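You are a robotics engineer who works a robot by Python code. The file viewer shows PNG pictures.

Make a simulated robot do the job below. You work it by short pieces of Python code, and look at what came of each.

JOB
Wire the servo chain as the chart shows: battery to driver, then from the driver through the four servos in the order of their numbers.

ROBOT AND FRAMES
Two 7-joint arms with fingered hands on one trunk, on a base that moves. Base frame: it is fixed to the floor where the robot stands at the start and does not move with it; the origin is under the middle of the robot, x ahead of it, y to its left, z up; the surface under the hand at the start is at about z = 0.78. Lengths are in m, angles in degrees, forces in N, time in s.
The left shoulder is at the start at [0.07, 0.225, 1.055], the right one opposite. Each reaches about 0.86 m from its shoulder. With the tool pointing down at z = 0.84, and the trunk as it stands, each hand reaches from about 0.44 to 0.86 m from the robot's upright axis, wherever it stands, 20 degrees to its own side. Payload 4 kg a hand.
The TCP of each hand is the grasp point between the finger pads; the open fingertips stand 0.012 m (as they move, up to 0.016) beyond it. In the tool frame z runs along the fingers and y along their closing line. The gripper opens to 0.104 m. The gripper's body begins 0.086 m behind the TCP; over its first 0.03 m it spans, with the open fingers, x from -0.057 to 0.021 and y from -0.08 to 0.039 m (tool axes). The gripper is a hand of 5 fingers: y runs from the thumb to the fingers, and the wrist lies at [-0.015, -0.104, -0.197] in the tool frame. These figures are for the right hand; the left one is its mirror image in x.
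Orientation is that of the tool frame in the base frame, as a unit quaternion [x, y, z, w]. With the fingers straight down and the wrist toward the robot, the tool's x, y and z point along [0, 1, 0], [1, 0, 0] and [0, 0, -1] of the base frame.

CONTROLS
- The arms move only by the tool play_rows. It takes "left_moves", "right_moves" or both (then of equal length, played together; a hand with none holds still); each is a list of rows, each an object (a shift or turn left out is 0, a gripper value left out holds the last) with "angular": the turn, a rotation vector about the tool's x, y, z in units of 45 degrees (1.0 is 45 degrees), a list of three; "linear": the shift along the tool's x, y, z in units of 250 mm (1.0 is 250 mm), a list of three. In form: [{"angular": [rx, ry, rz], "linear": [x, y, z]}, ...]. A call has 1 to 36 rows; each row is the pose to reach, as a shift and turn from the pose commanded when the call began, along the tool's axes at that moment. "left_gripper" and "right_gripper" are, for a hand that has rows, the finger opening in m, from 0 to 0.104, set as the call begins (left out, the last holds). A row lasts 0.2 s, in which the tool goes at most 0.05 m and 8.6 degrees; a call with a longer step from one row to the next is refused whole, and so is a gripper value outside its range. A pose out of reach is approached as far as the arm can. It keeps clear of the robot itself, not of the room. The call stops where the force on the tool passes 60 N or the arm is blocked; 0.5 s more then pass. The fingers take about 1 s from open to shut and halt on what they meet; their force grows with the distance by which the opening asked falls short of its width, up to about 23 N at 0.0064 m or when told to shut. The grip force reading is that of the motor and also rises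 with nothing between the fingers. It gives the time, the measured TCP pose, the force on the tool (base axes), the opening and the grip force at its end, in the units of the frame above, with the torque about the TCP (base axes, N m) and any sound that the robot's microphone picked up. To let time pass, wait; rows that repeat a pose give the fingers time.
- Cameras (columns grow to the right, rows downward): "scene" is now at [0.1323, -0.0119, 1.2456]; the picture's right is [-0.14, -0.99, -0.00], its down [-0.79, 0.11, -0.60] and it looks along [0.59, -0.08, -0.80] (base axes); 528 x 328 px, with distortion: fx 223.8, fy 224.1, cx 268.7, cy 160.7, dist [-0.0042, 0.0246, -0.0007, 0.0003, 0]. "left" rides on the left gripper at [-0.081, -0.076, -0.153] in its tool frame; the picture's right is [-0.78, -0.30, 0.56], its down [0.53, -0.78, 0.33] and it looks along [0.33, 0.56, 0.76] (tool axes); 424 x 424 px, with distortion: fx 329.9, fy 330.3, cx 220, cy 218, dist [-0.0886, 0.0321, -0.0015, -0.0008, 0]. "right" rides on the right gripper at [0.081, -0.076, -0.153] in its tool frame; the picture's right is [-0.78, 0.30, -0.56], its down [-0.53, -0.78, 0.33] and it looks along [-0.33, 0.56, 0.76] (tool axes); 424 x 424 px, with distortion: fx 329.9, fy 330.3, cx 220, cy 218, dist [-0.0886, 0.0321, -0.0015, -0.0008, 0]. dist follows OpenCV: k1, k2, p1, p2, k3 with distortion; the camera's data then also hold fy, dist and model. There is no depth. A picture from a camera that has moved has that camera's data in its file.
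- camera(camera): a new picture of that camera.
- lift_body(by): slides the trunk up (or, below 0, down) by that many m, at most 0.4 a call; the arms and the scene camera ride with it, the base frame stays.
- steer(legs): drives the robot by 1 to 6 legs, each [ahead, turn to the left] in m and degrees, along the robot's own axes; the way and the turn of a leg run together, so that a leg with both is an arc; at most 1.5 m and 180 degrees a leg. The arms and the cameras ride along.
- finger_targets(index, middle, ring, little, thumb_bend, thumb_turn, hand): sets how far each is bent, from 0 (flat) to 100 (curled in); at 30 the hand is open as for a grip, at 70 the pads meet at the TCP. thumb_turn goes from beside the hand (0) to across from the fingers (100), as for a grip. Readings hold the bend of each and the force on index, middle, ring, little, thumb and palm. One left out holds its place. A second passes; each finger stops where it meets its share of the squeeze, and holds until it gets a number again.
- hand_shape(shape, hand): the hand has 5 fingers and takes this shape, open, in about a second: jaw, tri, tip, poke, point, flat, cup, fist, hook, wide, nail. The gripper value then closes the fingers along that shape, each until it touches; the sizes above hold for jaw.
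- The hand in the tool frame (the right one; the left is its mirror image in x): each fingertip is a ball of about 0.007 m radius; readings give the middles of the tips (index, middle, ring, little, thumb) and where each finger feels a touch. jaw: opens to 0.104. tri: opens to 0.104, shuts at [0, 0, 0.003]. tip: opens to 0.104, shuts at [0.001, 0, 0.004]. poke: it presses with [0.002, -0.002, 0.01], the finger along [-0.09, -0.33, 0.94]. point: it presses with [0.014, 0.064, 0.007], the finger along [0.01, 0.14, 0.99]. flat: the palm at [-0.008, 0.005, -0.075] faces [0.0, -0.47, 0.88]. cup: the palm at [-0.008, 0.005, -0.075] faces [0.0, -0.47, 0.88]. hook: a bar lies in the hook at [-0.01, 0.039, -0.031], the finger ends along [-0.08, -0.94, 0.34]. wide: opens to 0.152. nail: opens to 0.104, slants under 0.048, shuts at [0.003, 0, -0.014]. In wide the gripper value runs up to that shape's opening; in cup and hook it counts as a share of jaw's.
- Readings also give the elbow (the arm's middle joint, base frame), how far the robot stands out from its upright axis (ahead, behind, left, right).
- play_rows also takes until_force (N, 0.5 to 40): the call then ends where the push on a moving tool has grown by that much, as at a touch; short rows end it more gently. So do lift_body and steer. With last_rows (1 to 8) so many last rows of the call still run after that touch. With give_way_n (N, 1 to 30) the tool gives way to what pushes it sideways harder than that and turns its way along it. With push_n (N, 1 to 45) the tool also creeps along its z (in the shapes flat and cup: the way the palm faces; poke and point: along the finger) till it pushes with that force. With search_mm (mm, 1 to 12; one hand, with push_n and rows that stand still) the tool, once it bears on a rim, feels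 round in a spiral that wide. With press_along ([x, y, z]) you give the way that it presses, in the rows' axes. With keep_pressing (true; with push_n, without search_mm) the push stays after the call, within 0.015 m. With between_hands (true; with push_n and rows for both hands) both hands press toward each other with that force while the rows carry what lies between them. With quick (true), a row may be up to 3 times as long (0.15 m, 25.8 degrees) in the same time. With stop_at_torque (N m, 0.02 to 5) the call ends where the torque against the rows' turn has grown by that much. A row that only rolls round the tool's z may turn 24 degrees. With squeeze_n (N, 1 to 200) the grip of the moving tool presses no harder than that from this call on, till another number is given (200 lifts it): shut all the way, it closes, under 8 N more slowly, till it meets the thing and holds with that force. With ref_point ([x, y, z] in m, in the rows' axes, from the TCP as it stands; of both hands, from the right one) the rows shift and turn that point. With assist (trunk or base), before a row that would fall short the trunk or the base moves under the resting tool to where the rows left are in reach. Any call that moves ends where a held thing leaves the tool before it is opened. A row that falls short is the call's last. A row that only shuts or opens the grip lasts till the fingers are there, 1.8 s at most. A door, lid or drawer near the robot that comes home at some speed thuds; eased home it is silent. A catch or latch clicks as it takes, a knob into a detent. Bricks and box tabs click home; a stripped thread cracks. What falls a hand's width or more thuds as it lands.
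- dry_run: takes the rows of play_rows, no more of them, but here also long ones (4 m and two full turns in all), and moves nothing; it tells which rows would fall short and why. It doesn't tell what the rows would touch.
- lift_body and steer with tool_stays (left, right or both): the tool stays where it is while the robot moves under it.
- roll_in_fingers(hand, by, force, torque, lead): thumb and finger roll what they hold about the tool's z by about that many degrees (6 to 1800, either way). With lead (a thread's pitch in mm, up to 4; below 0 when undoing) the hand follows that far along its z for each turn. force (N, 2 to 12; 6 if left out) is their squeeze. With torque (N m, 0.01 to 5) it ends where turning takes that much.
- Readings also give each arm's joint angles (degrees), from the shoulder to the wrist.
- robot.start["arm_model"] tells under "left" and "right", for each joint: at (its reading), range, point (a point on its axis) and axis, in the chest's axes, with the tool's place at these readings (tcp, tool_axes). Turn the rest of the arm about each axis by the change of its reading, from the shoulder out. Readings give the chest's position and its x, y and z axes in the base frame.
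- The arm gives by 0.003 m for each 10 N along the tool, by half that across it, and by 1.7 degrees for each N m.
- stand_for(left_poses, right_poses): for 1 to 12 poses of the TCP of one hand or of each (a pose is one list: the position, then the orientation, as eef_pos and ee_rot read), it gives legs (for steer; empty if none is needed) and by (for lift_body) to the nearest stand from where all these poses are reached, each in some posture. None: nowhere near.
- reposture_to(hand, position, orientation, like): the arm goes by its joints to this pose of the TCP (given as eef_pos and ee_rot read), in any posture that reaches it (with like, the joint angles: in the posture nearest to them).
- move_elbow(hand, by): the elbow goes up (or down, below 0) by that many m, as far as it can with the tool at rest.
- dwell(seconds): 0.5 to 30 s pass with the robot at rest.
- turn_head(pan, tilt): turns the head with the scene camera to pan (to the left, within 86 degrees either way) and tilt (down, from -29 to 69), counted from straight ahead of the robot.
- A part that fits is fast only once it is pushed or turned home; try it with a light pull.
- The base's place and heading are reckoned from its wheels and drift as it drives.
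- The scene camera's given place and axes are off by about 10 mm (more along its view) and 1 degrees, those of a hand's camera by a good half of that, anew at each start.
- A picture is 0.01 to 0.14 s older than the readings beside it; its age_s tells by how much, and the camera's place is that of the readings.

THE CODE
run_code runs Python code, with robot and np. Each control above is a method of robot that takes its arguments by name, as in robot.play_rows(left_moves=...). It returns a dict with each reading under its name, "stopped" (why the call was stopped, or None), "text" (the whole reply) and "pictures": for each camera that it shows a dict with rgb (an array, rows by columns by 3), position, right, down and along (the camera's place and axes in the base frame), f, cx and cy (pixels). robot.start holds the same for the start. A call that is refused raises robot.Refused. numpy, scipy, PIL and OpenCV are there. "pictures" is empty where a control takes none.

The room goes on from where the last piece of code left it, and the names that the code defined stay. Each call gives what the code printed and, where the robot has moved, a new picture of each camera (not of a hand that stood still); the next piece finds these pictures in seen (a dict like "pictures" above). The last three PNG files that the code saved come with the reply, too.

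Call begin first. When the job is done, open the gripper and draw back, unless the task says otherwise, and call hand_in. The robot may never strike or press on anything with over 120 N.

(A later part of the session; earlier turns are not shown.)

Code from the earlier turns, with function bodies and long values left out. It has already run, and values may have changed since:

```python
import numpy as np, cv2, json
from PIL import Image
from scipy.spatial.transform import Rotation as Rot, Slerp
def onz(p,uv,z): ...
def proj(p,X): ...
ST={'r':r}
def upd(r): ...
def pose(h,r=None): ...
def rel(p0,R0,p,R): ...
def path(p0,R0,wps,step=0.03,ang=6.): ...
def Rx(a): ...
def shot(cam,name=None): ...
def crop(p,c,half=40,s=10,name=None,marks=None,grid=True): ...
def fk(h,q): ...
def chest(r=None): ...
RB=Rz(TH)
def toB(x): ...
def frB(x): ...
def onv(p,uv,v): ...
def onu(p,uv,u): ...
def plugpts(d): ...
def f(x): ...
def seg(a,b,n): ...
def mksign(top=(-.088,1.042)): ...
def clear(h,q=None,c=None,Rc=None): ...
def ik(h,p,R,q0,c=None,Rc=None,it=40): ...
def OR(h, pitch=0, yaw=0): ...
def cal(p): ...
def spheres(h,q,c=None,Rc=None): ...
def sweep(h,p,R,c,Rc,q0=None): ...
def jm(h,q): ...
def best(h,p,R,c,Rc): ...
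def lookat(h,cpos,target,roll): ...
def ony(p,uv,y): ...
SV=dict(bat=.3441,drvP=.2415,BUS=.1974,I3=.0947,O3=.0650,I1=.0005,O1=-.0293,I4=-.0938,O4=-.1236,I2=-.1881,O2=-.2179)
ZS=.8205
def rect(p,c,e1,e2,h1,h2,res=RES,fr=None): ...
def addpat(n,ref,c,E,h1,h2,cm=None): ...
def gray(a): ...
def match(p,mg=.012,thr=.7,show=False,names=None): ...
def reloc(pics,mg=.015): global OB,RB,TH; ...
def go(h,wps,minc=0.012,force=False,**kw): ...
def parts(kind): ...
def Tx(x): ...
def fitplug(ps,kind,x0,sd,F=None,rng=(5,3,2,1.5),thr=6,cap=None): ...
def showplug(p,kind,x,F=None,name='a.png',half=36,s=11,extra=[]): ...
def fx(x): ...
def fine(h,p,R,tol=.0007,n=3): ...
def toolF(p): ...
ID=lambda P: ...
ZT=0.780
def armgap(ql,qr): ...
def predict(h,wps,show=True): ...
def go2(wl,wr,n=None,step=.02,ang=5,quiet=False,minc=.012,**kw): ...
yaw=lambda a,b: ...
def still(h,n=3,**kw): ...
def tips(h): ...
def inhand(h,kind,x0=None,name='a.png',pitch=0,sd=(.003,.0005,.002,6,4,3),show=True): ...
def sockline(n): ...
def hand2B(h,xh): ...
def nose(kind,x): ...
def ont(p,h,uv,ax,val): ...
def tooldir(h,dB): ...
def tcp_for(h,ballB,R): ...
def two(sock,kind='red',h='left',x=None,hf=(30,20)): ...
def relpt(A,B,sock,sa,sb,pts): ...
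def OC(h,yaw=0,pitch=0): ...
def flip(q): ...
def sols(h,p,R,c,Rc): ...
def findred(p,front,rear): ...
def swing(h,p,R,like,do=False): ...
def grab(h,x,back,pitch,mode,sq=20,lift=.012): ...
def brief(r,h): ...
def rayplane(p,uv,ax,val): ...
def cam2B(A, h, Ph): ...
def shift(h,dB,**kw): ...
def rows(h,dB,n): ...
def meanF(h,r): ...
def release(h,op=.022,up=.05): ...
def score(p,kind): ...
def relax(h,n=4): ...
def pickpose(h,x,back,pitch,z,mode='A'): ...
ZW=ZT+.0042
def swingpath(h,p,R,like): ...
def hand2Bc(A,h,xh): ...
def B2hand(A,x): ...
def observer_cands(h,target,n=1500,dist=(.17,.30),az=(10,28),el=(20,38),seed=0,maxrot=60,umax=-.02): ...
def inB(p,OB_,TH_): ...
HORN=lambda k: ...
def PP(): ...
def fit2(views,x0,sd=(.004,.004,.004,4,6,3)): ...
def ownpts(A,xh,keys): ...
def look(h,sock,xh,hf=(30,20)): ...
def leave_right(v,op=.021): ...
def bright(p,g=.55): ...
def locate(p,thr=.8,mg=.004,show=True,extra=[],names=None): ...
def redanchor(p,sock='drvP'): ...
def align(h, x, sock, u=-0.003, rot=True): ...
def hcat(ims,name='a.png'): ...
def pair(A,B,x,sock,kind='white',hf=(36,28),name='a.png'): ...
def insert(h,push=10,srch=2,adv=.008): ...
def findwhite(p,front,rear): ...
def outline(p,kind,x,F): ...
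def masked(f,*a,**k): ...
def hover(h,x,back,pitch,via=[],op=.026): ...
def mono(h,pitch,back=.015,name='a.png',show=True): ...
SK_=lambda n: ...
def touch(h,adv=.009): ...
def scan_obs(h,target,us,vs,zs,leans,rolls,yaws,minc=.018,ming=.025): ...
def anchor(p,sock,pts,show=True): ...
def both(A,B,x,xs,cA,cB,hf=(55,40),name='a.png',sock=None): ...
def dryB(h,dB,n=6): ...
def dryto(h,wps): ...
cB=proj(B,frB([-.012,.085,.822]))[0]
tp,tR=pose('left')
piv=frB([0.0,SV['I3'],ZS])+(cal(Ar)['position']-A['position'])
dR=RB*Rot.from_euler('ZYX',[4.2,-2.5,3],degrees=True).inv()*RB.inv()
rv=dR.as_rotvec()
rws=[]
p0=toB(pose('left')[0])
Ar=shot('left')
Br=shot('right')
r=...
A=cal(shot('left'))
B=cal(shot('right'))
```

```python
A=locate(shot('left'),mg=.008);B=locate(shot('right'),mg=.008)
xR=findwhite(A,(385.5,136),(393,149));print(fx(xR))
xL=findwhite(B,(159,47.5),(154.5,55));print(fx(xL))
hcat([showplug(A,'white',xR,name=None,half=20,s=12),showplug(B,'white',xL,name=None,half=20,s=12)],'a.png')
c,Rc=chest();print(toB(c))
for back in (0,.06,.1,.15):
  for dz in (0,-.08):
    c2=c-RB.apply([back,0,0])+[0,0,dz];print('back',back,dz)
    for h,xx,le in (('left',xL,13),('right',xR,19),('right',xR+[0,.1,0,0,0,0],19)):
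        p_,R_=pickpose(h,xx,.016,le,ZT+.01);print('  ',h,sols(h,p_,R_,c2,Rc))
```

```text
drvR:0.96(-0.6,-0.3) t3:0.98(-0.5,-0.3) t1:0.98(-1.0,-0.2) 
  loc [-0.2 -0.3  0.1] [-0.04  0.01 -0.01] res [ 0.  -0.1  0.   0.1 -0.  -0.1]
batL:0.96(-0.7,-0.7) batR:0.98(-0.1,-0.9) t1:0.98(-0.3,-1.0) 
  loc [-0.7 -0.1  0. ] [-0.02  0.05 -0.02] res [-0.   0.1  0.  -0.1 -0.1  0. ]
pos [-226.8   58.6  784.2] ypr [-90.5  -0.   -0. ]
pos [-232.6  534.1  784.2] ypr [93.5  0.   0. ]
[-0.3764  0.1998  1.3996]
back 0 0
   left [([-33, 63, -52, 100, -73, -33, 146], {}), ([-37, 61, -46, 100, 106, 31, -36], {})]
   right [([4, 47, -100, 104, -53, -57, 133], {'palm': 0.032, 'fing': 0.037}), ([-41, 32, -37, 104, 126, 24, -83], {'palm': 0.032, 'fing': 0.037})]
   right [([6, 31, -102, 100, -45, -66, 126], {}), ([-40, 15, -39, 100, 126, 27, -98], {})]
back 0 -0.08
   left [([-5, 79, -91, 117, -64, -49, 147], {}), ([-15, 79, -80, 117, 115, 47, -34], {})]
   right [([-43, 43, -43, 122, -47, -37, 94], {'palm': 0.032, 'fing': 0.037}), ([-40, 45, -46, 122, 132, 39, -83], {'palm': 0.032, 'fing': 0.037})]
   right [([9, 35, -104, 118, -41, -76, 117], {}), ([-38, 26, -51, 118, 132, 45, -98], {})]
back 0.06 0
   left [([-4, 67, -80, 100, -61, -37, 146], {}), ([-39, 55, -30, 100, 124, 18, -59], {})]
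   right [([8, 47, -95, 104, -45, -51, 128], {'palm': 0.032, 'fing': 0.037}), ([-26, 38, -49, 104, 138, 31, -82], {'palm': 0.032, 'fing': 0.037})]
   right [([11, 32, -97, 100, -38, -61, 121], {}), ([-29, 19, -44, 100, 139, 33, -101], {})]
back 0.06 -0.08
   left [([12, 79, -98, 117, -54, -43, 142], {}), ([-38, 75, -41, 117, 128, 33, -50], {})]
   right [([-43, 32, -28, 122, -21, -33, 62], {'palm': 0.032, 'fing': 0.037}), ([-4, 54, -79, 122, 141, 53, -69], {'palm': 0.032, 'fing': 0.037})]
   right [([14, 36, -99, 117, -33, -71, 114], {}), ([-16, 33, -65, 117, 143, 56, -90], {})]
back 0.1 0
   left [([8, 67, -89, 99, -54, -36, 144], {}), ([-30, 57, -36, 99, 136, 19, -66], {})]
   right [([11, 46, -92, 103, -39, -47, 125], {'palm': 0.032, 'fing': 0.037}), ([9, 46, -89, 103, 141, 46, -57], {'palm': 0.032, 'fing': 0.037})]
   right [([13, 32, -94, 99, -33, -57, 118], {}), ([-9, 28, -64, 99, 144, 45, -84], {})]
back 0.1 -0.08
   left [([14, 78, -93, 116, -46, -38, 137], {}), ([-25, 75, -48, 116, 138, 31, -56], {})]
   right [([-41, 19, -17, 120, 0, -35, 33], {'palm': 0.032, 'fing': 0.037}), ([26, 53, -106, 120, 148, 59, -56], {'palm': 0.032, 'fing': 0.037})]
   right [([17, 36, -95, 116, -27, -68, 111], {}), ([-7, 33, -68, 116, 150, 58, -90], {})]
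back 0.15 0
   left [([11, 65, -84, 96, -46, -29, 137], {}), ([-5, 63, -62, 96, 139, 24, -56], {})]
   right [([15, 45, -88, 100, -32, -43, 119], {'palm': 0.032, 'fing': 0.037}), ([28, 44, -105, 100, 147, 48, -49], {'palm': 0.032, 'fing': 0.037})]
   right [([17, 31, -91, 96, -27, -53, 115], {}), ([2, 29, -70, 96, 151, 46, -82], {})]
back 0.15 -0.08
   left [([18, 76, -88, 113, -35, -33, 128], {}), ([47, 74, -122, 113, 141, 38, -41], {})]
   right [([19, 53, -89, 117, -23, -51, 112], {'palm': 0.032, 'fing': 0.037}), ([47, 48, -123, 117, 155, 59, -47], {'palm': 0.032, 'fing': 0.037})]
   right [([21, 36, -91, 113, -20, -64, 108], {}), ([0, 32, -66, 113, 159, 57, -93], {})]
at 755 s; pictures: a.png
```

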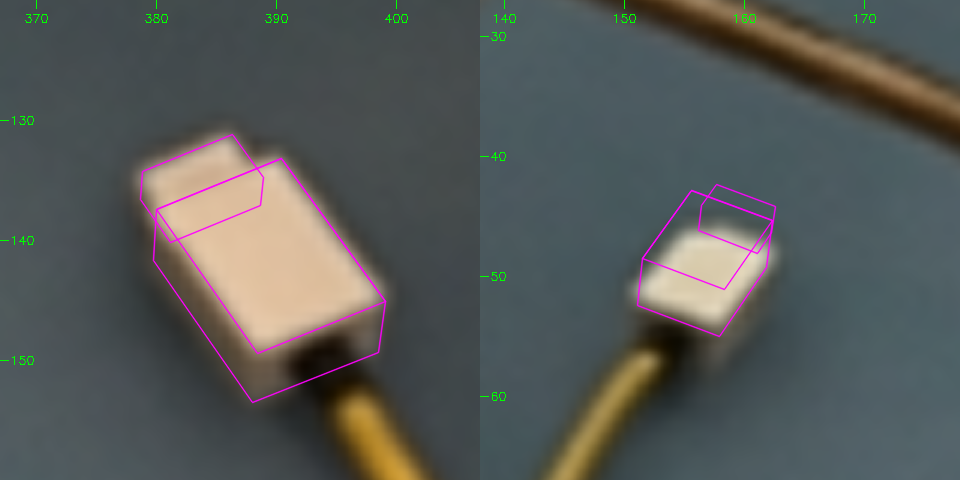

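```python
xL[1]-=.008
r=go('left',[(frB([-.02,.42,1.0]),OR('left',14,10))],step=.03,ang=6)
r=go('right',[(frB([.0,.12,1.03]),OR('right',21,0))],step=.02)
c,Rc=chest()
for b in (0,.05,.1,.14): print(b,[min(clear(h,None,c-RB.apply([b,0,0]),Rc).values()) for h in ('left','right')])
r=upd(robot.steer(legs=[[-.13,0]]));brief(r,'left');brief(r,'right');print(toB(chest()[0]))
reloc([shot('left'),shot('right')])
```

```text
left t 757.1 B [-0.0202  0.4196  0.9995] F_B [0.  0.1 0.1] w 0.0198 gf 0.1 ff [0.0, 0.0, 0.0, 0.0, 0.0, 0.1] q [ 59  67 -92 108 110 -48 -54]
   err [-0.1048 -0.394  -0.4921] 0.44
right t 758.7 B [-0.0003  0.1212  1.0312] F_B [ 0.6 -0.1 -0.3] w 0.0121 gf 0.1 ff [0.0, 0.0, 0.0, 0.0, 0.0, 0.1] q [  90   37 -126  101  -44   38  124]
   err [-0.4963  1.1853  1.2079] 0.3
0 [0.355, 0.149]
0.05 [0.355, 0.123]
0.1 [0.355, 0.109]
0.14 [0.355, 0.108]
left t 760.5 B [-0.1477  0.4186  1.0002] F_B [-0.3  0.3 -0.2] w 0.0198 gf 0.1 ff [0.1, 0.1, 0.0, 0.0, 0.0, 0.0] q [ 59  67 -92 108 110 -47 -54]
right t 760.5 B [-0.1263  0.121   1.0314] F_B [0.7 0.9 0. ] w 0.0121 gf 0.1 ff [0.0, 0.0, 0.0, 0.1, 0.0, 0.0] q [  90   37 -126  101  -44   38  124]
[-0.5028  0.1997  1.4036]
shift [-1.   1.7  0.4] 0.12 cost 0.2 n 2
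t3:0.95(0.1,0.0) t1:0.94(-0.9,0.3) 

shift [-0.  0.  0.] 0.0 cost 0.2 n 2
OB [ 0.5953 -0.2955 -0.0001] TH 7.8596167104547625
at 761 s; pictures: scene, right, left
```

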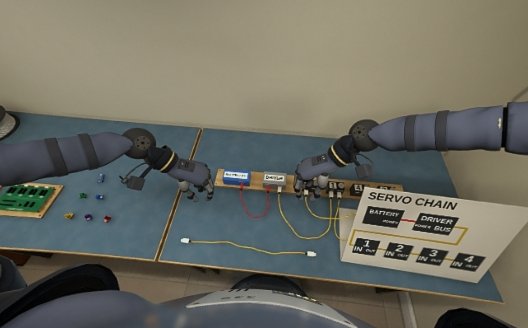

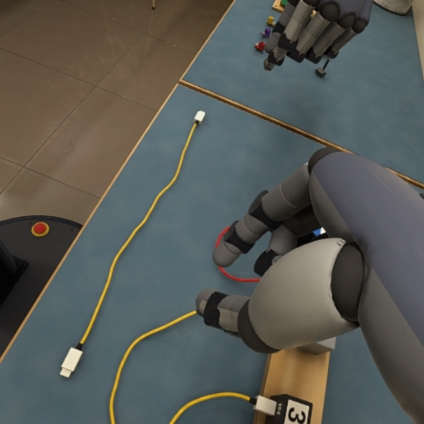

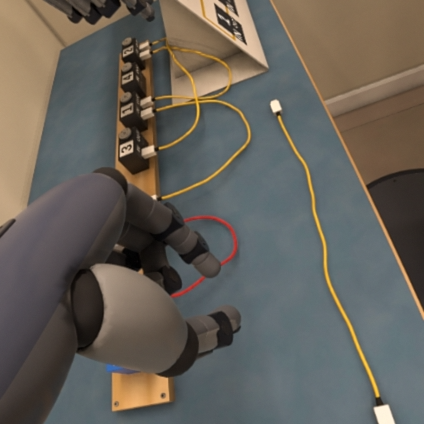

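```python
B=cal(shot('right'));xR=findwhite(B,(68,370),(76,349));print(fx(xR))
A=cal(shot('left'));print(toB(onz(A,(381.5,405),ZW+.004)),toB(onz(B,(197.5,121),ZW)))
p_,R_=pickpose('left',xL,.016,13,ZT+.022);pT=p_+[0,0,.12]
for like in ([11,65,-84,96,-46,-29,137],[30,70,-90,110,0,-40,90],[-5,63,-62,96,139,24,-56]):
    swing('left',pT,R_,like)
swingpath('left',pT,R_,[20,70,-84,110,-30,-35,125])
dryto('left',[(frB([-.19,.47,.98]),OR('left',14,50)),(pT,R_),(p_+[0,0,.05],R_),(p_,R_),(p_-[0,0,.017],R_)])
```

```text
pos [-224.1   60.4  784.2] ypr [-87.5  -0.   -0.1]
[-0.2257  0.4961  0.7883] [-0.2234  0.5001  0.7843]
q1 [ 14.  84. -86. 124. -35. -37. 126.] e 0.0001 box [-0.46  0.38  0.89] [-0.05  0.8   1.4 ] {}
q1 [ 14.  84. -86. 124. -35. -37. 126.] e 0.0 box [-0.46  0.38  0.89] [-0.05  0.8   1.4 ] {}
q1 [ -7.  83. -63. 124. 147.  35. -58.] e 0.0001 box [-0.48  0.35  0.93] [-0.05  0.8   1.39] {}
   [-0.145  0.417  1.   ] [10. 14.  0.]
   [-0.18   0.475  0.944] [34. 13. 19.]
   [-0.202  0.52   0.91 ] [54.  3. 25.]
   [-0.211  0.543  0.897] [72. -4. 19.]
   [-0.217  0.54   0.903] [86. -0.  8.]
   [-0.231  0.511  0.925] [93. 13.  0.]
every row is in reach
at 761 s; pictures: scene
```

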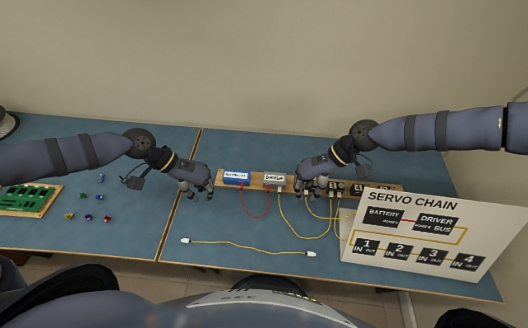

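```python
xL=np.array([-.226,.520,ZW,93,0,0])
p_,R_=pickpose('left',xL,.016,13,ZT+.022);pT=p_+[0,0,.13]
r=swing('left',pT,R_,[14,84,-86,124,-35,-37,126],do=True)
dryto('left',[(p_+[0,0,.05],R_),(p_,R_),(p_-[0,0,.017],R_)])
xL=hover('left',xL,.016,13)
```

```text
q1 [ 15.  84. -85. 126. -31. -37. 123.] e 0.0 box [-0.46  0.38  0.9 ] [-0.05  0.8   1.4 ] {}
left t 764.5 B [-0.2243  0.5044  0.9359] F_B [ 0.3 -0.3  0.1] w 0.0198 gf 0.1 ff [0.0, 0.1, 0.0, 0.0, 0.0, 0.1] q [ 13  85 -83 126 -30 -36 122]
every row is in reach
left pred q [  8.  64. -82.  97. -48. -31. 136.] err 0.0 jm 20.2 {}
pos [-224.8  522.5  784.2] ypr [90.7 -0.   0. ]
at 768 s; pictures: scene, left, a.png
```

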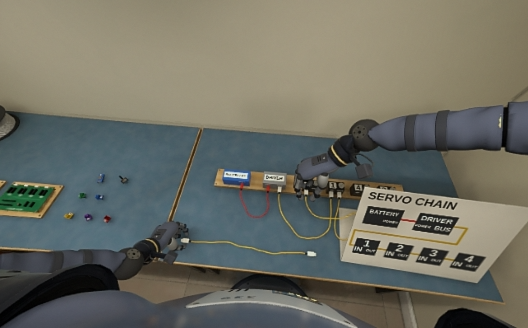

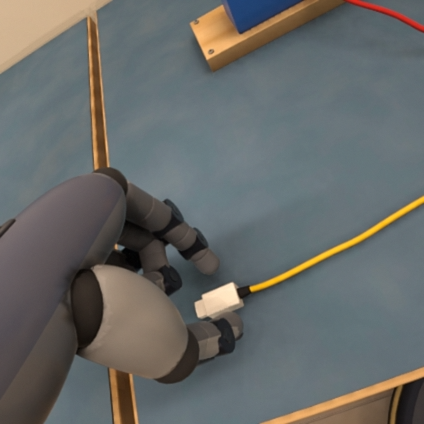

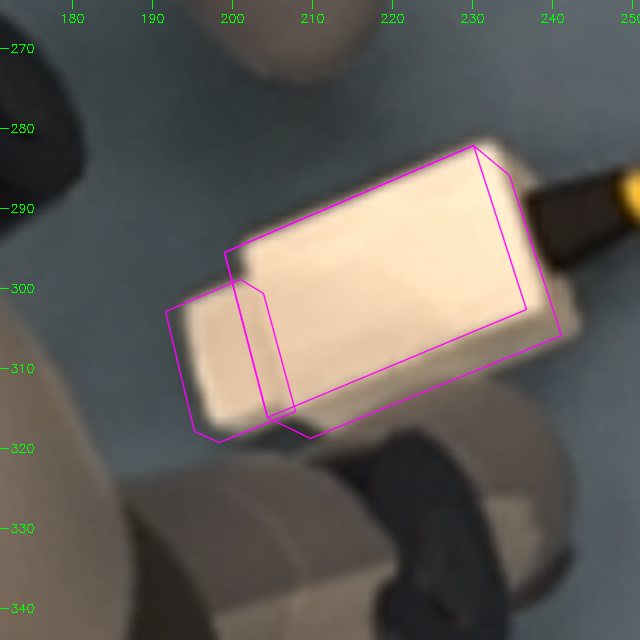

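```python
p=cal(shot('left'))
xL=fit2([(p,dict(FR=(201,294.3),RR=(232,281),bRL=(243.7,305),nR=(193.6,302)),.5)],xL,sd=(.004,.004,.0001,5,.3,.3));print(fx(xL))
r=grab('left',xL,.016,13,'A',sq=200)
crop(cal(shot('left')),(212,297),32,10,'a.png');
```

```text
res [ 0.2  0.4  0.5  0.1 -0.9 -0.4  0.  -0.1]
pos [-224.7  521.   784.2] ypr [90.7  0.   0. ]
left t 771.9 B [-0.2219  0.5056  0.7917] F_B [0.8 1.  3. ] w 0.0274 gf 0.0 ff [0.1, 0.0, 0.1, 0.0, 3.0, 0.0] q [  8  64 -82  96 -49 -29 136]
   | left_mean force: [-0.18, -0.09, 1.93]
   | left_touch: [-, -, -, -, [0.005, -0.0237, 0.0105]]
left t 776.8 B [-0.2228  0.5059  0.8051] F_B [ 1.2 -0.4  1.2] w 0.0072 gf 10.1 ff [10.2, 0.0, 0.0, 0.0, 10.3, 0.0] q [  8  66 -82  99 -48 -30 134]
   | left_mean force: [0.13, 0.2, -0.1]
   | left_touch: [[-0.0021, 0.0061, 0.0038], -, -, -, [-0.0012, -0.0077, 0.0029]]
   tips [-0.0018, 0.0115, 0.0045] [0.0, -0.0132, 0.0029] bend [66.0, 100.0, 100.0, 100.0, 67.0, 100.0]
at 777 s; pictures: scene, left, a.png
```

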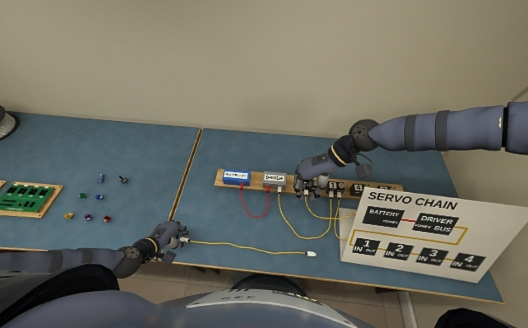

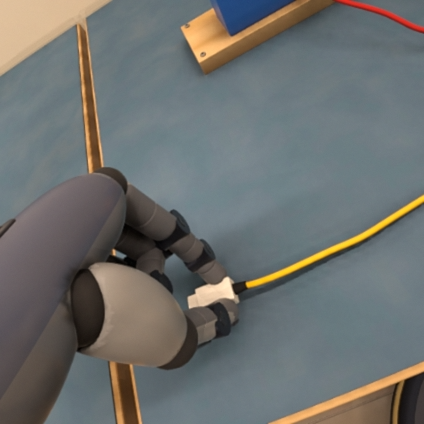

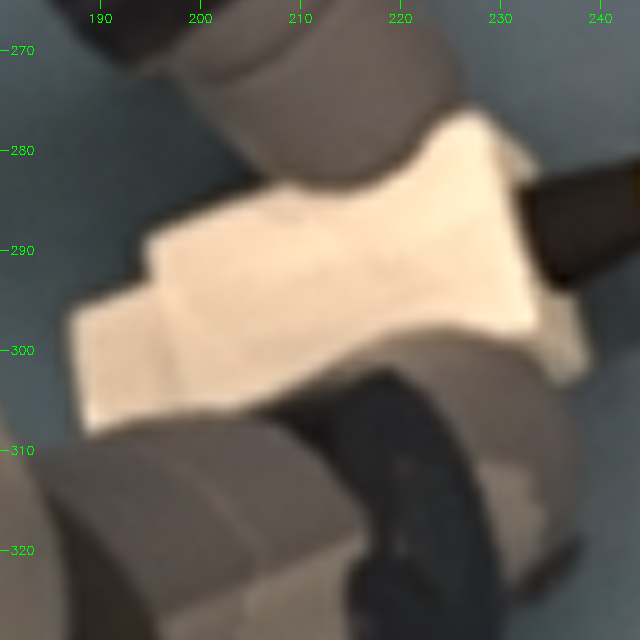

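```python
r=go('left',[(frB([-.218,.575,.82]),pose('left')[1])],step=.008)
B=cal(shot('right'));crop(B,(85,320),60,6,'a.png')
xg=np.array([-.224,.122,ZW,-88,0,0]);print(proj(B,frB(xg[:3])))
p_,R_=pickpose('right',xg,.016,19,ZT+.022);pT=p_+[0,0,.13]
for like in ([20,45,-90,115,-25,-55,115],[40,45,-110,115,-25,-55,125]):
    swing('right',pT,R_,like)
swingpath('right',pT,R_,[30,45,-100,115,-25,-55,120])
```

```text
left t 779.1 B [-0.2184  0.5754  0.8204] F_B [-1.   0.4  0.2] w 0.0074 gf 10.0 ff [10.4, 0.0, 0.1, 0.0, 10.3, 0.0] q [  4  73 -76  96 -62 -22 151]
   | left_touch: [[-0.0007, 0.0058, 0.0036], -, -, -, [-0.001, -0.0076, 0.0027]]
   err [-0.4315  0.3131  0.4082] 0.11
[[ 95.5502 316.2692]]
q1 [ 23.  46. -92. 128. -18. -67. 104.] e 0.0002 box [-0.39 -0.3   0.94] [0.   0.26 1.44] {'fore': 0.086, 'wrist': 0.091}
q1 [  40.   43. -111.  128.  -18.  -71.  117.] e 0.0 box [-0.37 -0.29  0.94] [0.   0.24 1.44] {'fore': 0.084, 'wrist': 0.089, 'palm': 0.098}
   [-0.126  0.119  1.031] [-0. 21.  0.]
   [-0.148  0.188  1.014] [-10.  22.  14.]
   [-0.157  0.224  1.005] [-25.  26.  21.]
   [-0.162  0.225  0.989] [-45.  29.  20.]
   [-0.18   0.193  0.963] [-68.  27.  11.]
   [-0.224  0.137  0.935] [-88.  19.  -0.]
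at 779 s; pictures: scene, left, a.png
```

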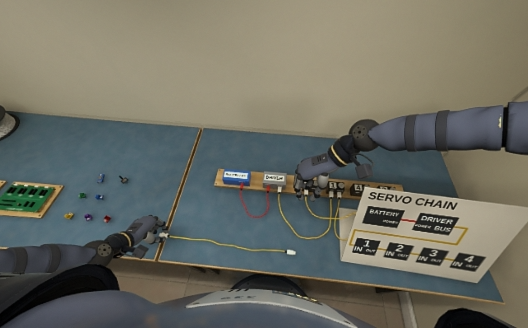

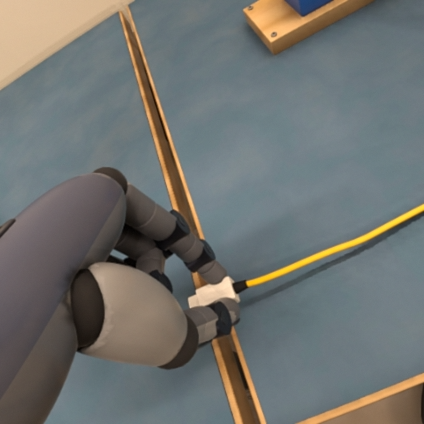

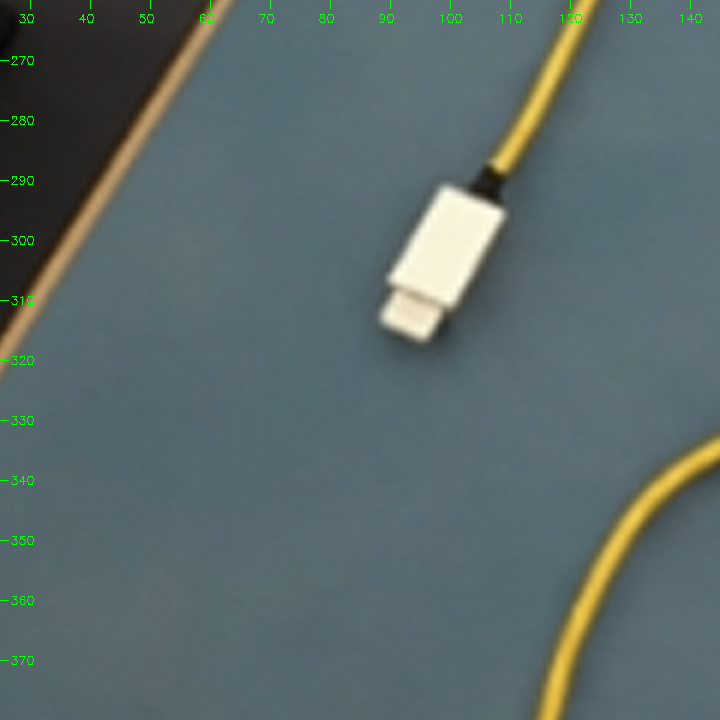

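```python
xR=findwhite(B,(95,308.5),(104,293.5));print(fx(xR))
p_,R_=pickpose('right',xR,.0165,18,ZT+.022);pT=p_+[0,0,.13]
r=swing('right',pT,R_,[35,44,-106,128,-18,-70,113],do=True)
dryto('right',[(p_+[0,0,.05],R_),(p_,R_),(p_-[0,0,.017],R_)])
xR=hover('right',xR,.0165,18)
```

```text
pos [-228.3  129.   784.2] ypr [-91.5  -0.   -0. ]
q1 [  33.   41. -105.  128.  -18.  -76.  114.] e 0.0 box [-0.38 -0.28  0.94] [0.   0.26 1.44] {'fore': 0.087, 'wrist': 0.092}
right t 782.1 B [-0.2287  0.1447  0.9357] F_B [-0.4  0.6 -0.2] w 0.012 gf 0.0 ff [0.1, 0.0, 0.1, 0.0, 0.0, 0.0] q [  28   42 -100  128  -19  -75  111]
every row is in reach
right pred q [  22.   33. -102.   98.  -30.  -57.  124.] err 0.0 jm 18.8 {}
pos [-225.1  126.2  784.2] ypr [-92.6  -0.   -0. ]
at 786 s; pictures: scene, right, a.png
```

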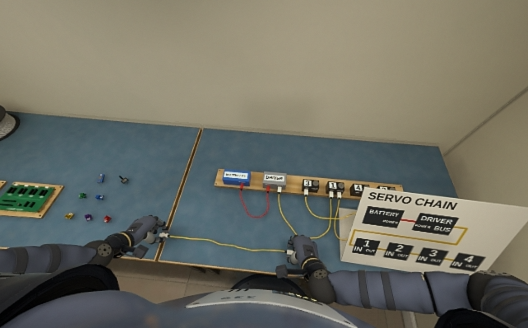

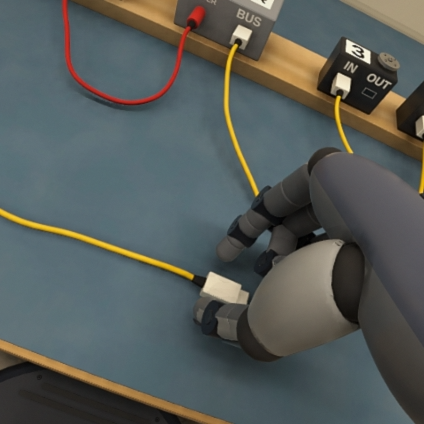

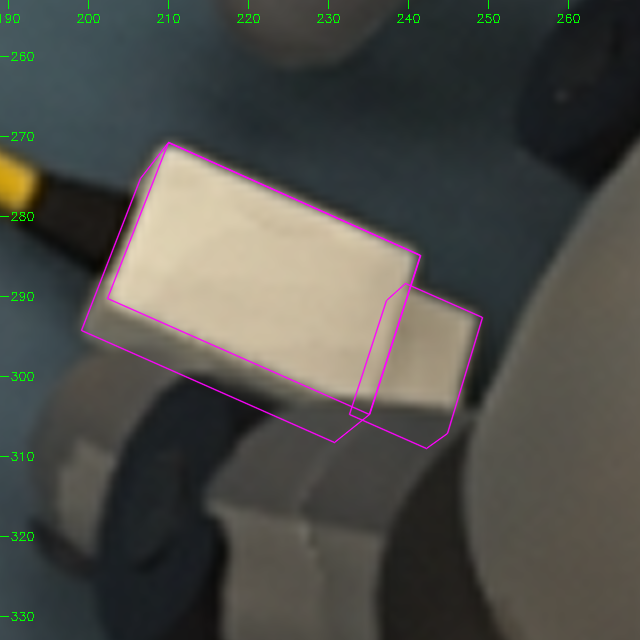

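```python
print(toB(onz(cal(shot('right')),(256,193),ZT+.002)))
r=grab('right',xR,.0168,18,'A',sq=200)
crop(cal(shot('right')),(226,280),32,10,'a.png');
```

```text
[-0.1392  0.1318  0.7821]
right t 790.1 B [-0.2234  0.1399  0.7908] F_B [0.2 0.2 1.9] w 0.0238 gf 0.1 ff [0.6, 0.0, 0.0, 0.0, 1.5, 0.1] q [  22   34 -101   98  -29  -57  124]
   | right_mean force: [0.07, -0.42, 1.47]
   | right_touch: [[-0.0037, 0.0153, 0.0114], -, -, -, [-0.0049, -0.0157, 0.0106]]
right t 794.3 B [-0.2243  0.1404  0.8036] F_B [-0.7  0.3  0.8] w 0.0076 gf 10.5 ff [10.7, 0.0, 0.1, 0.0, 10.7, 0.0] q [  22   35 -100  101  -28  -59  123]
   | right_mean force: [0.04, -0.06, 0.1]
   | right_touch: [[0.0007, 0.0077, 0.0039], -, -, -, [-0.0005, -0.0076, 0.0032]]
   tips [0.001, 0.0119, 0.0031] [-0.0007, -0.0118, 0.0031] bend [66.0, 100.0, 100.0, 100.0, 67.0, 100.0]
at 794 s; pictures: scene, right, a.png
```

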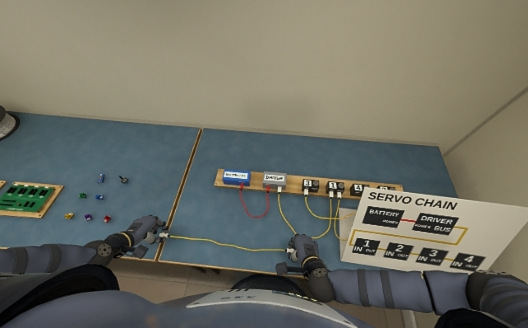

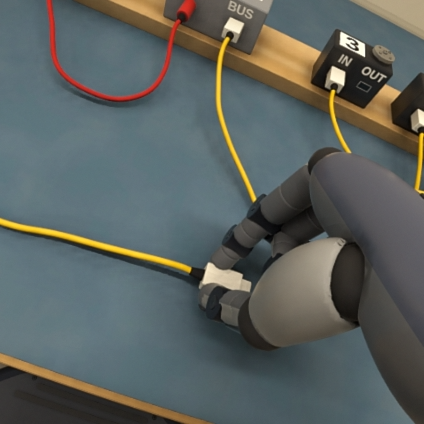

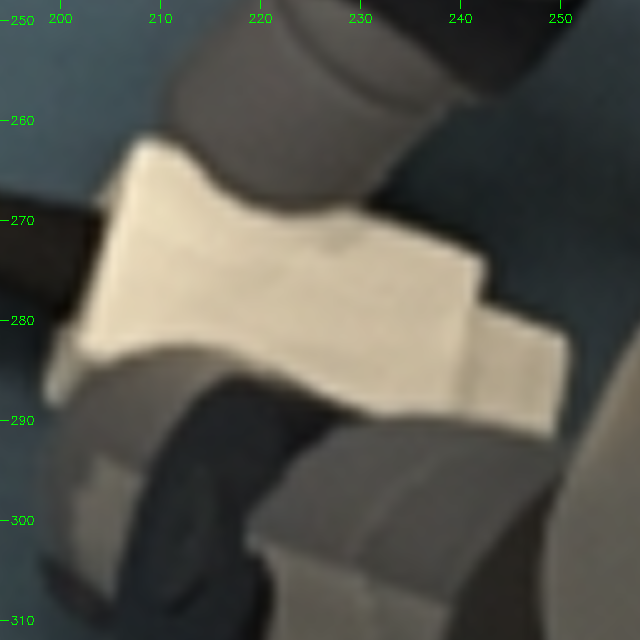

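```python
Rl=pose('left')[1];Rr=pose('right')[1]
wl=[(frB([-.205,.55,.87]),Rl),(frB([-.14,.50,.98]),Rl)]
wr=[(frB([-.215,.15,.86]),Rr),(frB([-.14,.16,.98]),Rr)]
r=go2(wl,wr,step=.012)
tl=(frB([-.125,.43,.99]),OR('left',13,10));tr=(frB([-.12,.13,1.01]),OR('right',19,0))
swing('left',*tl,[52,60,-92,105,95,-35,-40]);swingpath('left',*tl,[52,60,-92,105,95,-35,-40])
swing('right',*tr,[85,38,-122,98,-42,38,115]);swingpath('right',*tr,[85,38,-122,98,-42,38,115])
```

```text
pred [ 29.  84. -80. 126.   3. -32.  95.] [ 40.  39. -92. 126.  -0. -75. 105.] ik 0.0 maxdist 0.436 {}
left t 798.2 B [-0.1416  0.499   0.9796] F_B [ 0.8 -0.4 -0.1] w 0.0072 gf 10.2 ff [11.1, 0.1, 0.0, 0.0, 10.9, 0.0] q [ 27  84 -78 126   3 -32  95]
   | left_touch: [[-0.0005, 0.0059, 0.0037], -, -, -, [-0.0008, -0.0076, 0.0036]]
right t 798.2 B [-0.1402  0.1609  0.9808] F_B [-0.7 -0.  -0.4] w 0.0063 gf 10.8 ff [10.1, 0.0, 0.1, 0.1, 10.0, 0.1] q [ 40  39 -92 126   0 -75 105]
   | right_touch: [[0.0014, 0.0082, 0.005], -, -, -, [0.0017, -0.0062, 0.0026]]
q1 [ 55.  66. -88. 103. 111. -49. -58.] e 0.0 box [-0.45  0.39  0.94] [-0.04  0.8   1.4 ] {}
   [-0.14   0.499  0.979] [90. 13. -0.]
   [-0.143  0.514  0.955] [81.  5.  7.]
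   [-0.148  0.513  0.943] [67.  3. 15.]
   [-0.15   0.497  0.945] [50.  7. 19.]
   [-0.144  0.469  0.961] [31. 13. 13.]
   [-0.125  0.43   0.99 ] [10. 13. -0.]
q1 [  88.   34. -126.   99.  -44.   34.  123.] e 0.0 box [-0.31 -0.27  0.98] [0.01 0.28 1.43] {}
   [-0.139  0.16   0.98 ] [-93.  18.  -0.]
   [-0.101  0.218  1.01 ] [-73.  27.  13.]
   [-0.095  0.255  1.033] [-49.  28.  23.]
   [-0.11   0.258  1.036] [-28.  23.  25.]
   [-0.124  0.216  1.022] [-11.  19.  17.]
   [-0.12  0.13  1.01] [-0. 19.  0.]
at 798 s; pictures: scene, right, left
```

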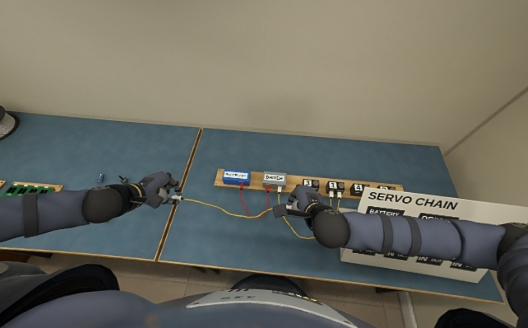

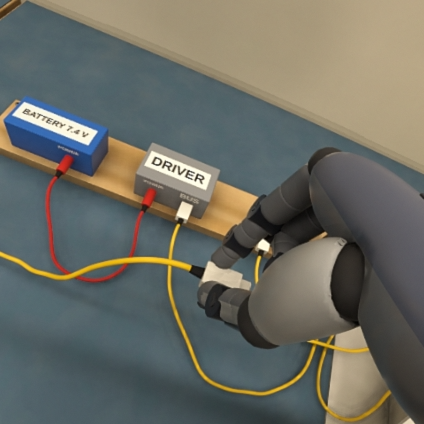

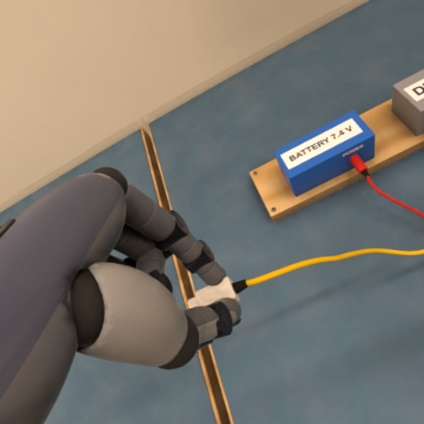

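```python
r=swing('left',*tl,[52,60,-92,105,95,-35,-40],do=True)
r=swing('right',*tr,[85,38,-122,98,-42,38,115],do=True)
c,Rc=chest()
for b in (0,.05,.1,.13): print(b,[min(clear(h,None,c+RB.apply([b,0,0]),Rc).values()) for h in ('left','right')])
r=upd(robot.steer(legs=[[.125,0]]));brief(r,'left');brief(r,'right');print(toB(chest()[0]),r['stopped'])
reloc([shot('left'),shot('right')])
```

```text
q1 [ 55.  66. -88. 103. 111. -49. -58.] e 0.0 box [-0.45  0.39  0.94] [-0.04  0.8   1.4 ] {}
Traceback (most recent call last):
  File "code193", line 1, in <module>
    r=swing('left',*tl,[52,60,-92,105,95,-35,-40],do=True)
  File "code50", line 12, in swing
    r=upd(robot.reposture_to(hand=h,position=np.array(p).tolist(),orientation=R.as_quat().tolist(),like=q1.tolist()));brief(r,h);return r
          ~~~~~~~~~~~~~~~~~~^^^^^^^^^^^^^^^^^^^^^^^^^^^^^^^^^^^^^^^^^^^^^^^^^^^^^^^^^^^^^^^^^^^^^^^^^^^^^^^^^^^^^^^^
Refused: it found no way there; nothing moved
at 798 s; pictures: scene
```

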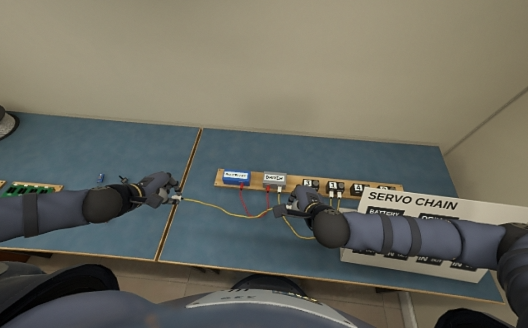

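```python
w=[(frB([-.125,.48,.985]),OR('left',13,63)),(frB([-.115,.455,.99]),OR('left',13,36)),(frB([-.115,.43,.99]),OR('left',13,10))]
predict('left',w);dryto('left',w)
q=ST['r']['left_joint angles']
for p,R in path(*pose('left'),w,.02,10):
    q,e=ik('left',p,R,q);print(q.round(),end=' ')
```

```text
left pred q [ 57.  64. -89. 101. 112. -49. -59.] err 0.0002 jm 19.3 {}
every row is in reach
[ 31.  84. -79. 123.  13. -25.  79.] [ 38.  83. -83. 121.  31. -19.  56.] [ 47.  81. -90. 117.  57. -17.  26.] [ 53.  79. -95. 115.  81. -19.  -2.] [ 55.  77. -94. 112.  96. -24. -23.] [ 56.  74. -93. 109. 105. -31. -36.] [ 56.  71. -91. 106. 109. -37. -45.] [ 57.  68. -91. 104. 111. -43. -53.] [ 58.  64. -90. 101. 113. -49. -59.]
at 798 s; pictures: scene
```

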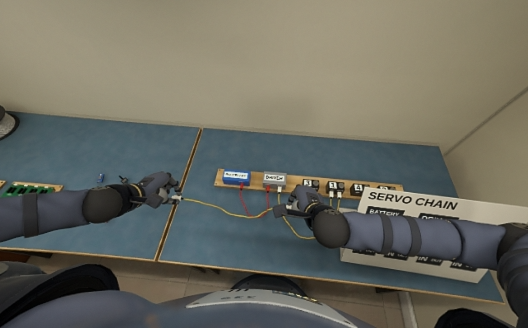

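```python
r=go('left',w,step=.008,ang=2.5)
try:
    r=swing('right',*tr,[85,38,-122,98,-42,38,115],do=True)
except robot.Refused as e: print('refused',e)
```

```text
left t 805.3 B [-0.1128  0.4301  0.9904] F_B [-0.5  0.8  0.3] w 0.0072 gf 10.6 ff [10.4, 0.0, 0.1, 0.0, 10.6, 0.0] q [ 60  64 -92 101 114 -48 -59]
   | left_touch: [[-0.0008, 0.006, 0.0039], -, -, -, [-0.0013, -0.0083, 0.0025]]
   err [2.2079 0.3661 0.4082] 0.23
q1 [  88.   34. -126.   98.  -44.   35.  123.] e 0.0 box [-0.31 -0.26  0.99] [0.01 0.28 1.43] {}
refused it found no way there; nothing moved
at 805 s; pictures: scene, left
```

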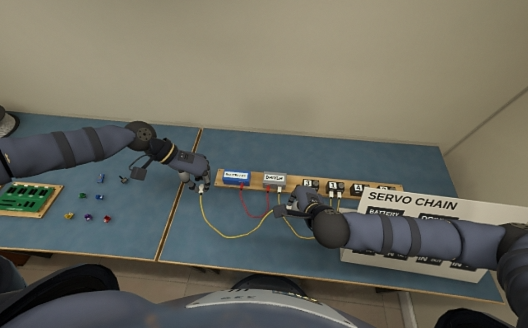

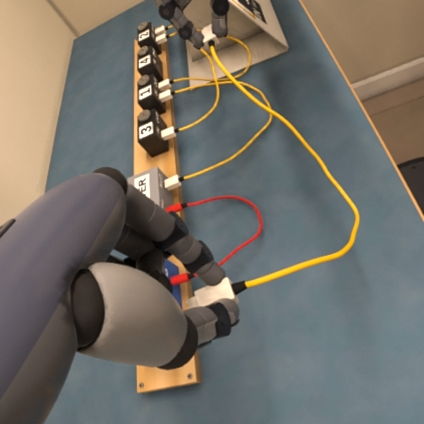

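```python
Rr=pose('right')[1];Rl=pose('left')[1]
wl=[(frB([-.08,.43,.99]),Rl)];wr=[(frB([-.04,.12,.99]),Rr)]
r=go2(wl,wr,step=.012)
tr=(frB([-.11,.12,1.0]),OR('right',19,0))
swingpath('right',*tr,[80,42,-122,95,-42,40,105])
try:
    r=swing('right',*tr,[80,42,-122,95,-42,40,105],do=True)
except robot.Refused as e: print('refused',e)
```

```text
pred [ 61.  60. -91.  94. 116. -51. -61.] [ 49.  44. -88. 116.  15. -60.  97.] ik 0.0 maxdist 0.313 {}
left t 808.1 B [-0.0798  0.4286  0.9907] F_B [0.2 0.5 0.2] w 0.0072 gf 10.3 ff [10.4, 0.0, 0.1, 0.0, 10.5, 0.0] q [ 60  60 -90  94 115 -51 -61]
   | left_touch: [[-0.002, 0.0059, 0.0036], -, -, -, [-0.0008, -0.0079, 0.0033]]
right t 808.1 B [-0.0406  0.1189  0.9908] F_B [ 0.3 -0.2  0.5] w 0.0062 gf 9.9 ff [10.7, 0.1, 0.0, 0.0, 10.8, 0.0] q [ 48  44 -86 116  14 -60  96]
   | right_touch: [[0.0006, 0.0075, 0.0036], -, -, -, [0.0004, -0.0069, 0.0033]]
   [-0.04  0.12  0.99] [-93.  18.  -0.]
   [-0.011  0.176  1.023] [-73.  25.  14.]
   [-0.02   0.218  1.045] [-51.  25.  23.]
   [-0.052  0.23   1.044] [-30.  21.  25.]
   [-0.089  0.199  1.023] [-12.  18.  16.]
   [-0.11  0.12  1.  ] [-0. 19.  0.]
q1 [  86.   34. -126.   95.  -43.   36.  120.] e 0.0001 box [-0.29 -0.29  1.  ] [0.03 0.25 1.42] {'palm': 0.079}
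refused it found no way there; nothing moved
at 808 s; pictures: scene, right, left
```

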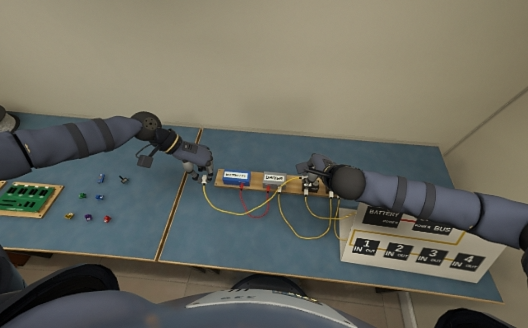

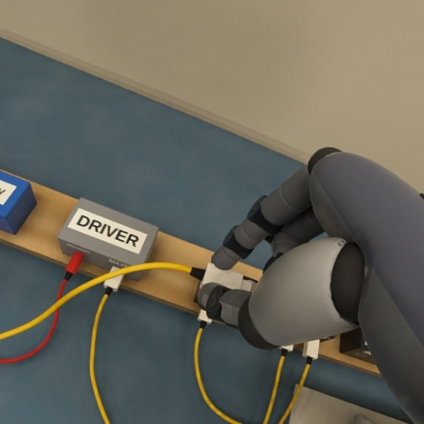

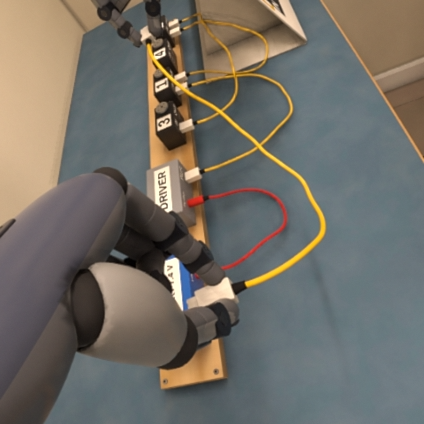

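```python
r=upd(robot.move_elbow(hand='right',by=.1));brief(r,'right')
swingpath('right',*tr,[80,42,-122,95,-42,40,105])
try:
    r=swing('right',*tr,[80,42,-122,95,-42,40,105],do=True)
except robot.Refused as e: print('refused',e)
```

```text
right t 809.9 B [-0.0407  0.119   0.991 ] F_B [ 0.3 -0.2 -0.5] w 0.0062 gf 10.2 ff [10.5, 0.1, 0.1, 0.0, 10.5, 0.0] q [  80   37 -124  116   13  -54  126]
   | right_touch: [[0.0001, 0.0067, 0.0036], -, -, -, [0.0, -0.0071, 0.0026]]
   [-0.04   0.119  0.989] [-93.  18.  -1.]
   [-0.03   0.167  1.009] [-74.  25.   6.]
   [-0.041  0.195  1.023] [-52.  26.  12.]
   [-0.066  0.199  1.025] [-32.  23.  13.]
   [-0.093  0.173  1.014] [-15.  20.   9.]
   [-0.11  0.12  1.  ] [-0. 19.  0.]
q1 [  86.   34. -126.   96.  -43.   37.  120.] e 0.0001 box [-0.21 -0.26  0.99] [0.02 0.22 1.42] {'palm': 0.078}
refused it found no way there; nothing moved
at 810 s; pictures: scene
```

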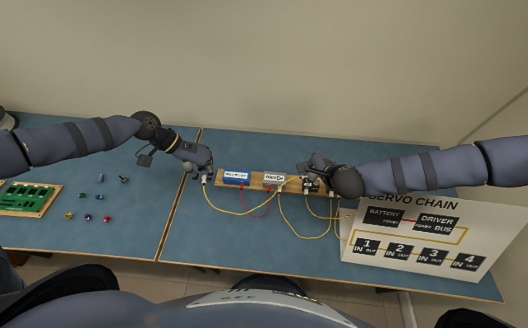

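```python
c,Rc=chest()
for b in (0,.05,.1,.13): print(b,[min(clear(h,None,c+RB.apply([b,0,0]),Rc).values()) for h in ('left','right')])
r=upd(robot.steer(legs=[[.125,0]]));brief(r,'left');brief(r,'right');print(toB(chest()[0]),r['stopped'])
reloc([shot('left'),shot('right')])
wl=[(frB([.01,.39,.97]),OR('left',13,10))];wr=[(frB([.089,.097,.97]),pose('right')[1])]
r=go2(wl,wr,step=.012)
tr=(frB([0.0,.09,.98]),OR('right',21,0))
try:
    r=swing('right',*tr,[80,42,-122,95,-42,40,105],do=True)
except robot.Refused as e: print('refused',e)
```

```text
0 [0.345, 0.078]
0.05 [0.345, 0.093]
0.1 [0.345, 0.113]
0.13 [0.345, 0.129]
left t 811.3 B [0.0378 0.43   0.9899] F_B [-0.6  0.2 -0.6] w 0.0072 gf 10.7 ff [10.4, 0.0, 0.0, 0.1, 10.5, 0.0] q [ 62  60 -92  94 116 -51 -61]
   | left_touch: [[-0.0011, 0.0061, 0.004], -, -, -, [-0.0014, -0.0077, 0.0033]]
right t 811.3 B [0.0789 0.1214 0.991 ] F_B [-0.6 -0.2 -0.2] w 0.0062 gf 10.1 ff [10.6, 0.0, 0.1, 0.0, 10.4, 0.0] q [  80   37 -124  116   13  -54  126]
   | right_touch: [[0.0002, 0.0076, 0.0045], -, -, -, [-0.0002, -0.0075, 0.003]]
[-0.3846  0.1983  1.4012] None
shift [ 1.9 -3.6 -0.6] -0.29 cost 1.4 n 7
batL:0.99(-0.9,0.0) batR:0.99(-0.9,-0.1) drvL:0.94(-1.2,0.2) drvR:0.92(-1.5,-0.0) t3:0.96(-1.3,0.0) t1:0.95(-2.0,-0.0) 
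drvL:0.83(1.0,0.1) drvR:0.96(0.7,0.1) 
shift [-0.  -0.  -0.2] -0.0 cost 1.6 n 8
OB [ 0.5972 -0.2991 -0.001 ] TH 7.569151821380272
pred [ 60.  57. -95.  98. 110. -45. -54.] [  78.   40. -125.  112.   10.  -48.  126.] ik 0.0001 maxdist 0.311 {}
left t 813.9 B [0.0148 0.3921 0.9703] F_B [ 0.3 -0.4 -0.1] w 0.0072 gf 10.3 ff [10.7, 0.1, 0.1, 0.0, 10.8, 0.1] q [ 59  57 -94  98 110 -46 -54]
   | left_touch: [[-0.001, 0.0058, 0.0037], -, -, -, [0.0002, -0.0078, 0.0022]]
right t 813.9 B [0.0933 0.0968 0.9699] F_B [ 0.2 -0.  -0.4] w 0.0062 gf 10.5 ff [10.5, 0.0, 0.0, 0.1, 10.5, 0.0] q [  78   41 -125  112   10  -48  125]
   | right_touch: [[-0.0003, 0.0068, 0.0048], -, -, -, [0.0007, -0.0071, 0.0038]]
q1 [  83.   39. -126.   94.  -42.   39.  115.] e 0.0 box [-0.1  -0.27  0.97] [0.14 0.19 1.4 ] {}
right t 816.7 B [0.0004 0.0906 0.98  ] F_B [0.2 0.7 0. ] w 0.0077 gf 10.1 ff [10.9, 0.1, 0.0, 0.0, 10.9, 0.0] q [  83   38 -126   94  -41   38  114]
   | right_touch: [[0.0011, 0.008, 0.0041], -, -, -, [0.0011, -0.0064, 0.0038]]
at 817 s; pictures: scene, right, left
```

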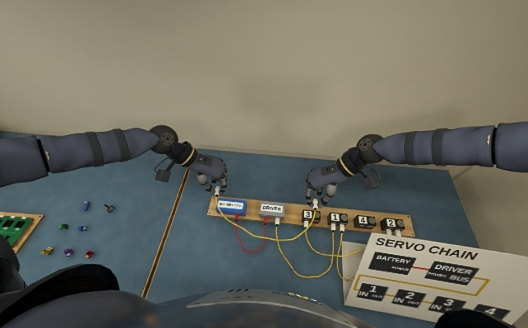

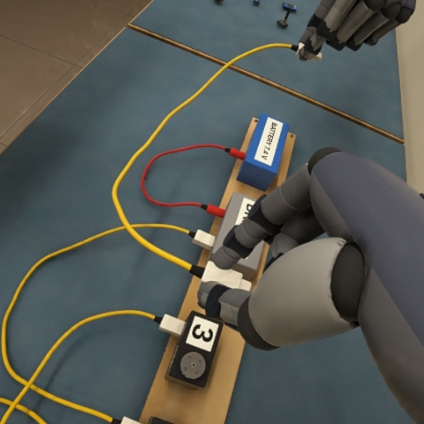

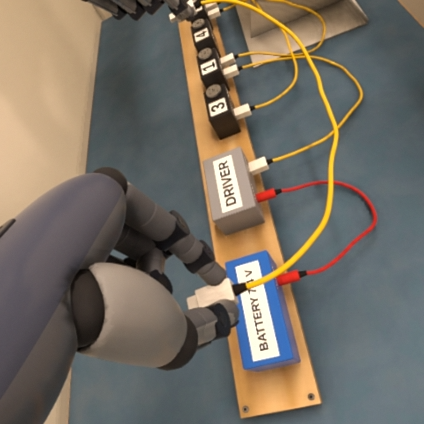

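```python
reloc([shot('left'),shot('right')])
v4=SV['I4']-.003
Ro=RB*Rx(-18)*RB.inv()*OR('left',0,8)
wl=[(frB([.01,.30,.96]),OR('left',13,8)),(frB([-.01,.20,.93]),RB*Rx(-10)*RB.inv()*OR('left',5,8))]
wr=[(frB([.01,0,.97]),OR('right',21,0)),(frB([-.005,v4,.95]),OR('right',22,0))]
r=go2(wl,wr,step=.014)
r=go('left',[(frB([-.025,.165,.89]),Ro)],step=.01,ang=3,until_force=4)
w=[(frB([u,v4,z]),OR('right',le,0)) for u,z,le in ((-.012,.92,22),(-.018,.88,23),(-.028,.858,24),(-.029,.846,21))]
predict('right',w+[(frB([-.022,v4,.826]),OR('right',17,0))])
r=go('right',w,step=.005,ang=2,until_force=3)
Ar=shot('right');Br=shot('left');A=cal(Ar);B=locate(Br,mg=.008)
cB=proj(B,frB([-.012,-.1,.832]))[0]
SL=lambda p,ns:[proj(p,frB(sockline(s))) for s in ns]
Image.fromarray(np.hstack([crop(A,(235,295),55,8,marks=SL(A,('I4','O4'))),crop(B,cB,31,14,marks=SL(B,('I4','O4')))[np.r_[0:868,[867]*12]]])).save('a.png')
```

```text
shift [0.5 0.3 0. ] 0.02 cost 1.1 n 8
batL:0.99(-0.5,-0.3) drvL:0.95(-0.8,-0.2) drvR:0.96(-1.0,-0.3) t3:0.97(-0.9,-0.3) t1:0.96(-1.4,-0.3) 
batL:0.97(0.6,0.5) batR:0.98(0.8,0.4) t3:0.98(0.5,0.4) 
shift [0. 0. 0.] 0.0 cost 1.1 n 8
OB [ 0.5977 -0.2988 -0.0009] TH 7.591491325819724
pred [  55.   35. -102.   98.   85.  -22.  -31.] [  77.   56. -124.   80.  -38.   57.   90.] ik 0.0 maxdist 0.302 {}
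left t 820.4 B [-0.01    0.1988  0.9297] F_B [ 0.3 -0.1  0.7] w 0.0075 gf 10.6 ff [10.4, 0.0, 0.1, 0.1, 10.4, 0.1] q [  55   36 -101   99   85  -23  -31]
   | left_touch: [[-0.0022, 0.0059, 0.004], -, -, -, [-0.002, -0.0081, 0.0025]]
right t 820.4 B [-0.004  -0.0975  0.951 ] F_B [-0.  -0.2 -0.2] w 0.0079 gf 10.7 ff [10.2, 0.0, 0.0, 0.0, 10.1, 0.0] q [  77   56 -124   81  -38   58   90]
   | right_touch: [[0.0014, 0.0079, 0.0042], -, -, -, [0.0003, -0.0059, 0.0027]]
left t 823.3 B [-0.0259  0.1647  0.8903] F_B [-0.2 -0.2  0.2] w 0.0075 gf 10.1 ff [10.4, 0.1, 0.1, 0.0, 10.4, 0.0] q [  46   32 -101   93   86  -11  -40]
   | left_touch: [[-0.002, 0.0062, 0.004], -, -, -, [-0.0025, -0.0081, 0.0026]]
   err [-0.8202 -0.4443  0.3125] 0.38
right pred q [  58.   47. -119.   65.  -32.   49.   74.] err 0.0 jm 23.4 {'fore': 0.06, 'cam': 0.018, 'stalk': 0.038, 'palm': 0.069, 'fing': 0.043}
right t 828.7 B [-0.0304 -0.0971  0.8448] F_B [ 0.1  0.6 -0.2] w 0.0081 gf 10.6 ff [9.9, 0.0, 0.0, 0.0, 9.9, 0.0] q [  60   49 -120   68  -34   52   79]
   | right_touch: [[0.0005, 0.0075, 0.004], -, -, -, [0.0014, -0.0065, 0.0025]]
   err [-1.3414 -0.5105 -1.1875] 0.49
   clear {'cam': 0.018, 'stalk': 0.037, 'fing': 0.043}
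O3:0.90(-3.8,-0.9) I4:0.85(-7.2,-2.3) drvR:0.89(-2.5,0.3) t1:0.98(-2.9,0.4) 
  loc [-0.1 -1.7  0.7] [ 0.01  0.   -0.16] res [ 0.3 -0.2  0.4 -0.1 -0.1 -0.1 -0.6  0.5]
at 829 s; pictures: scene, right, left, a.png
```

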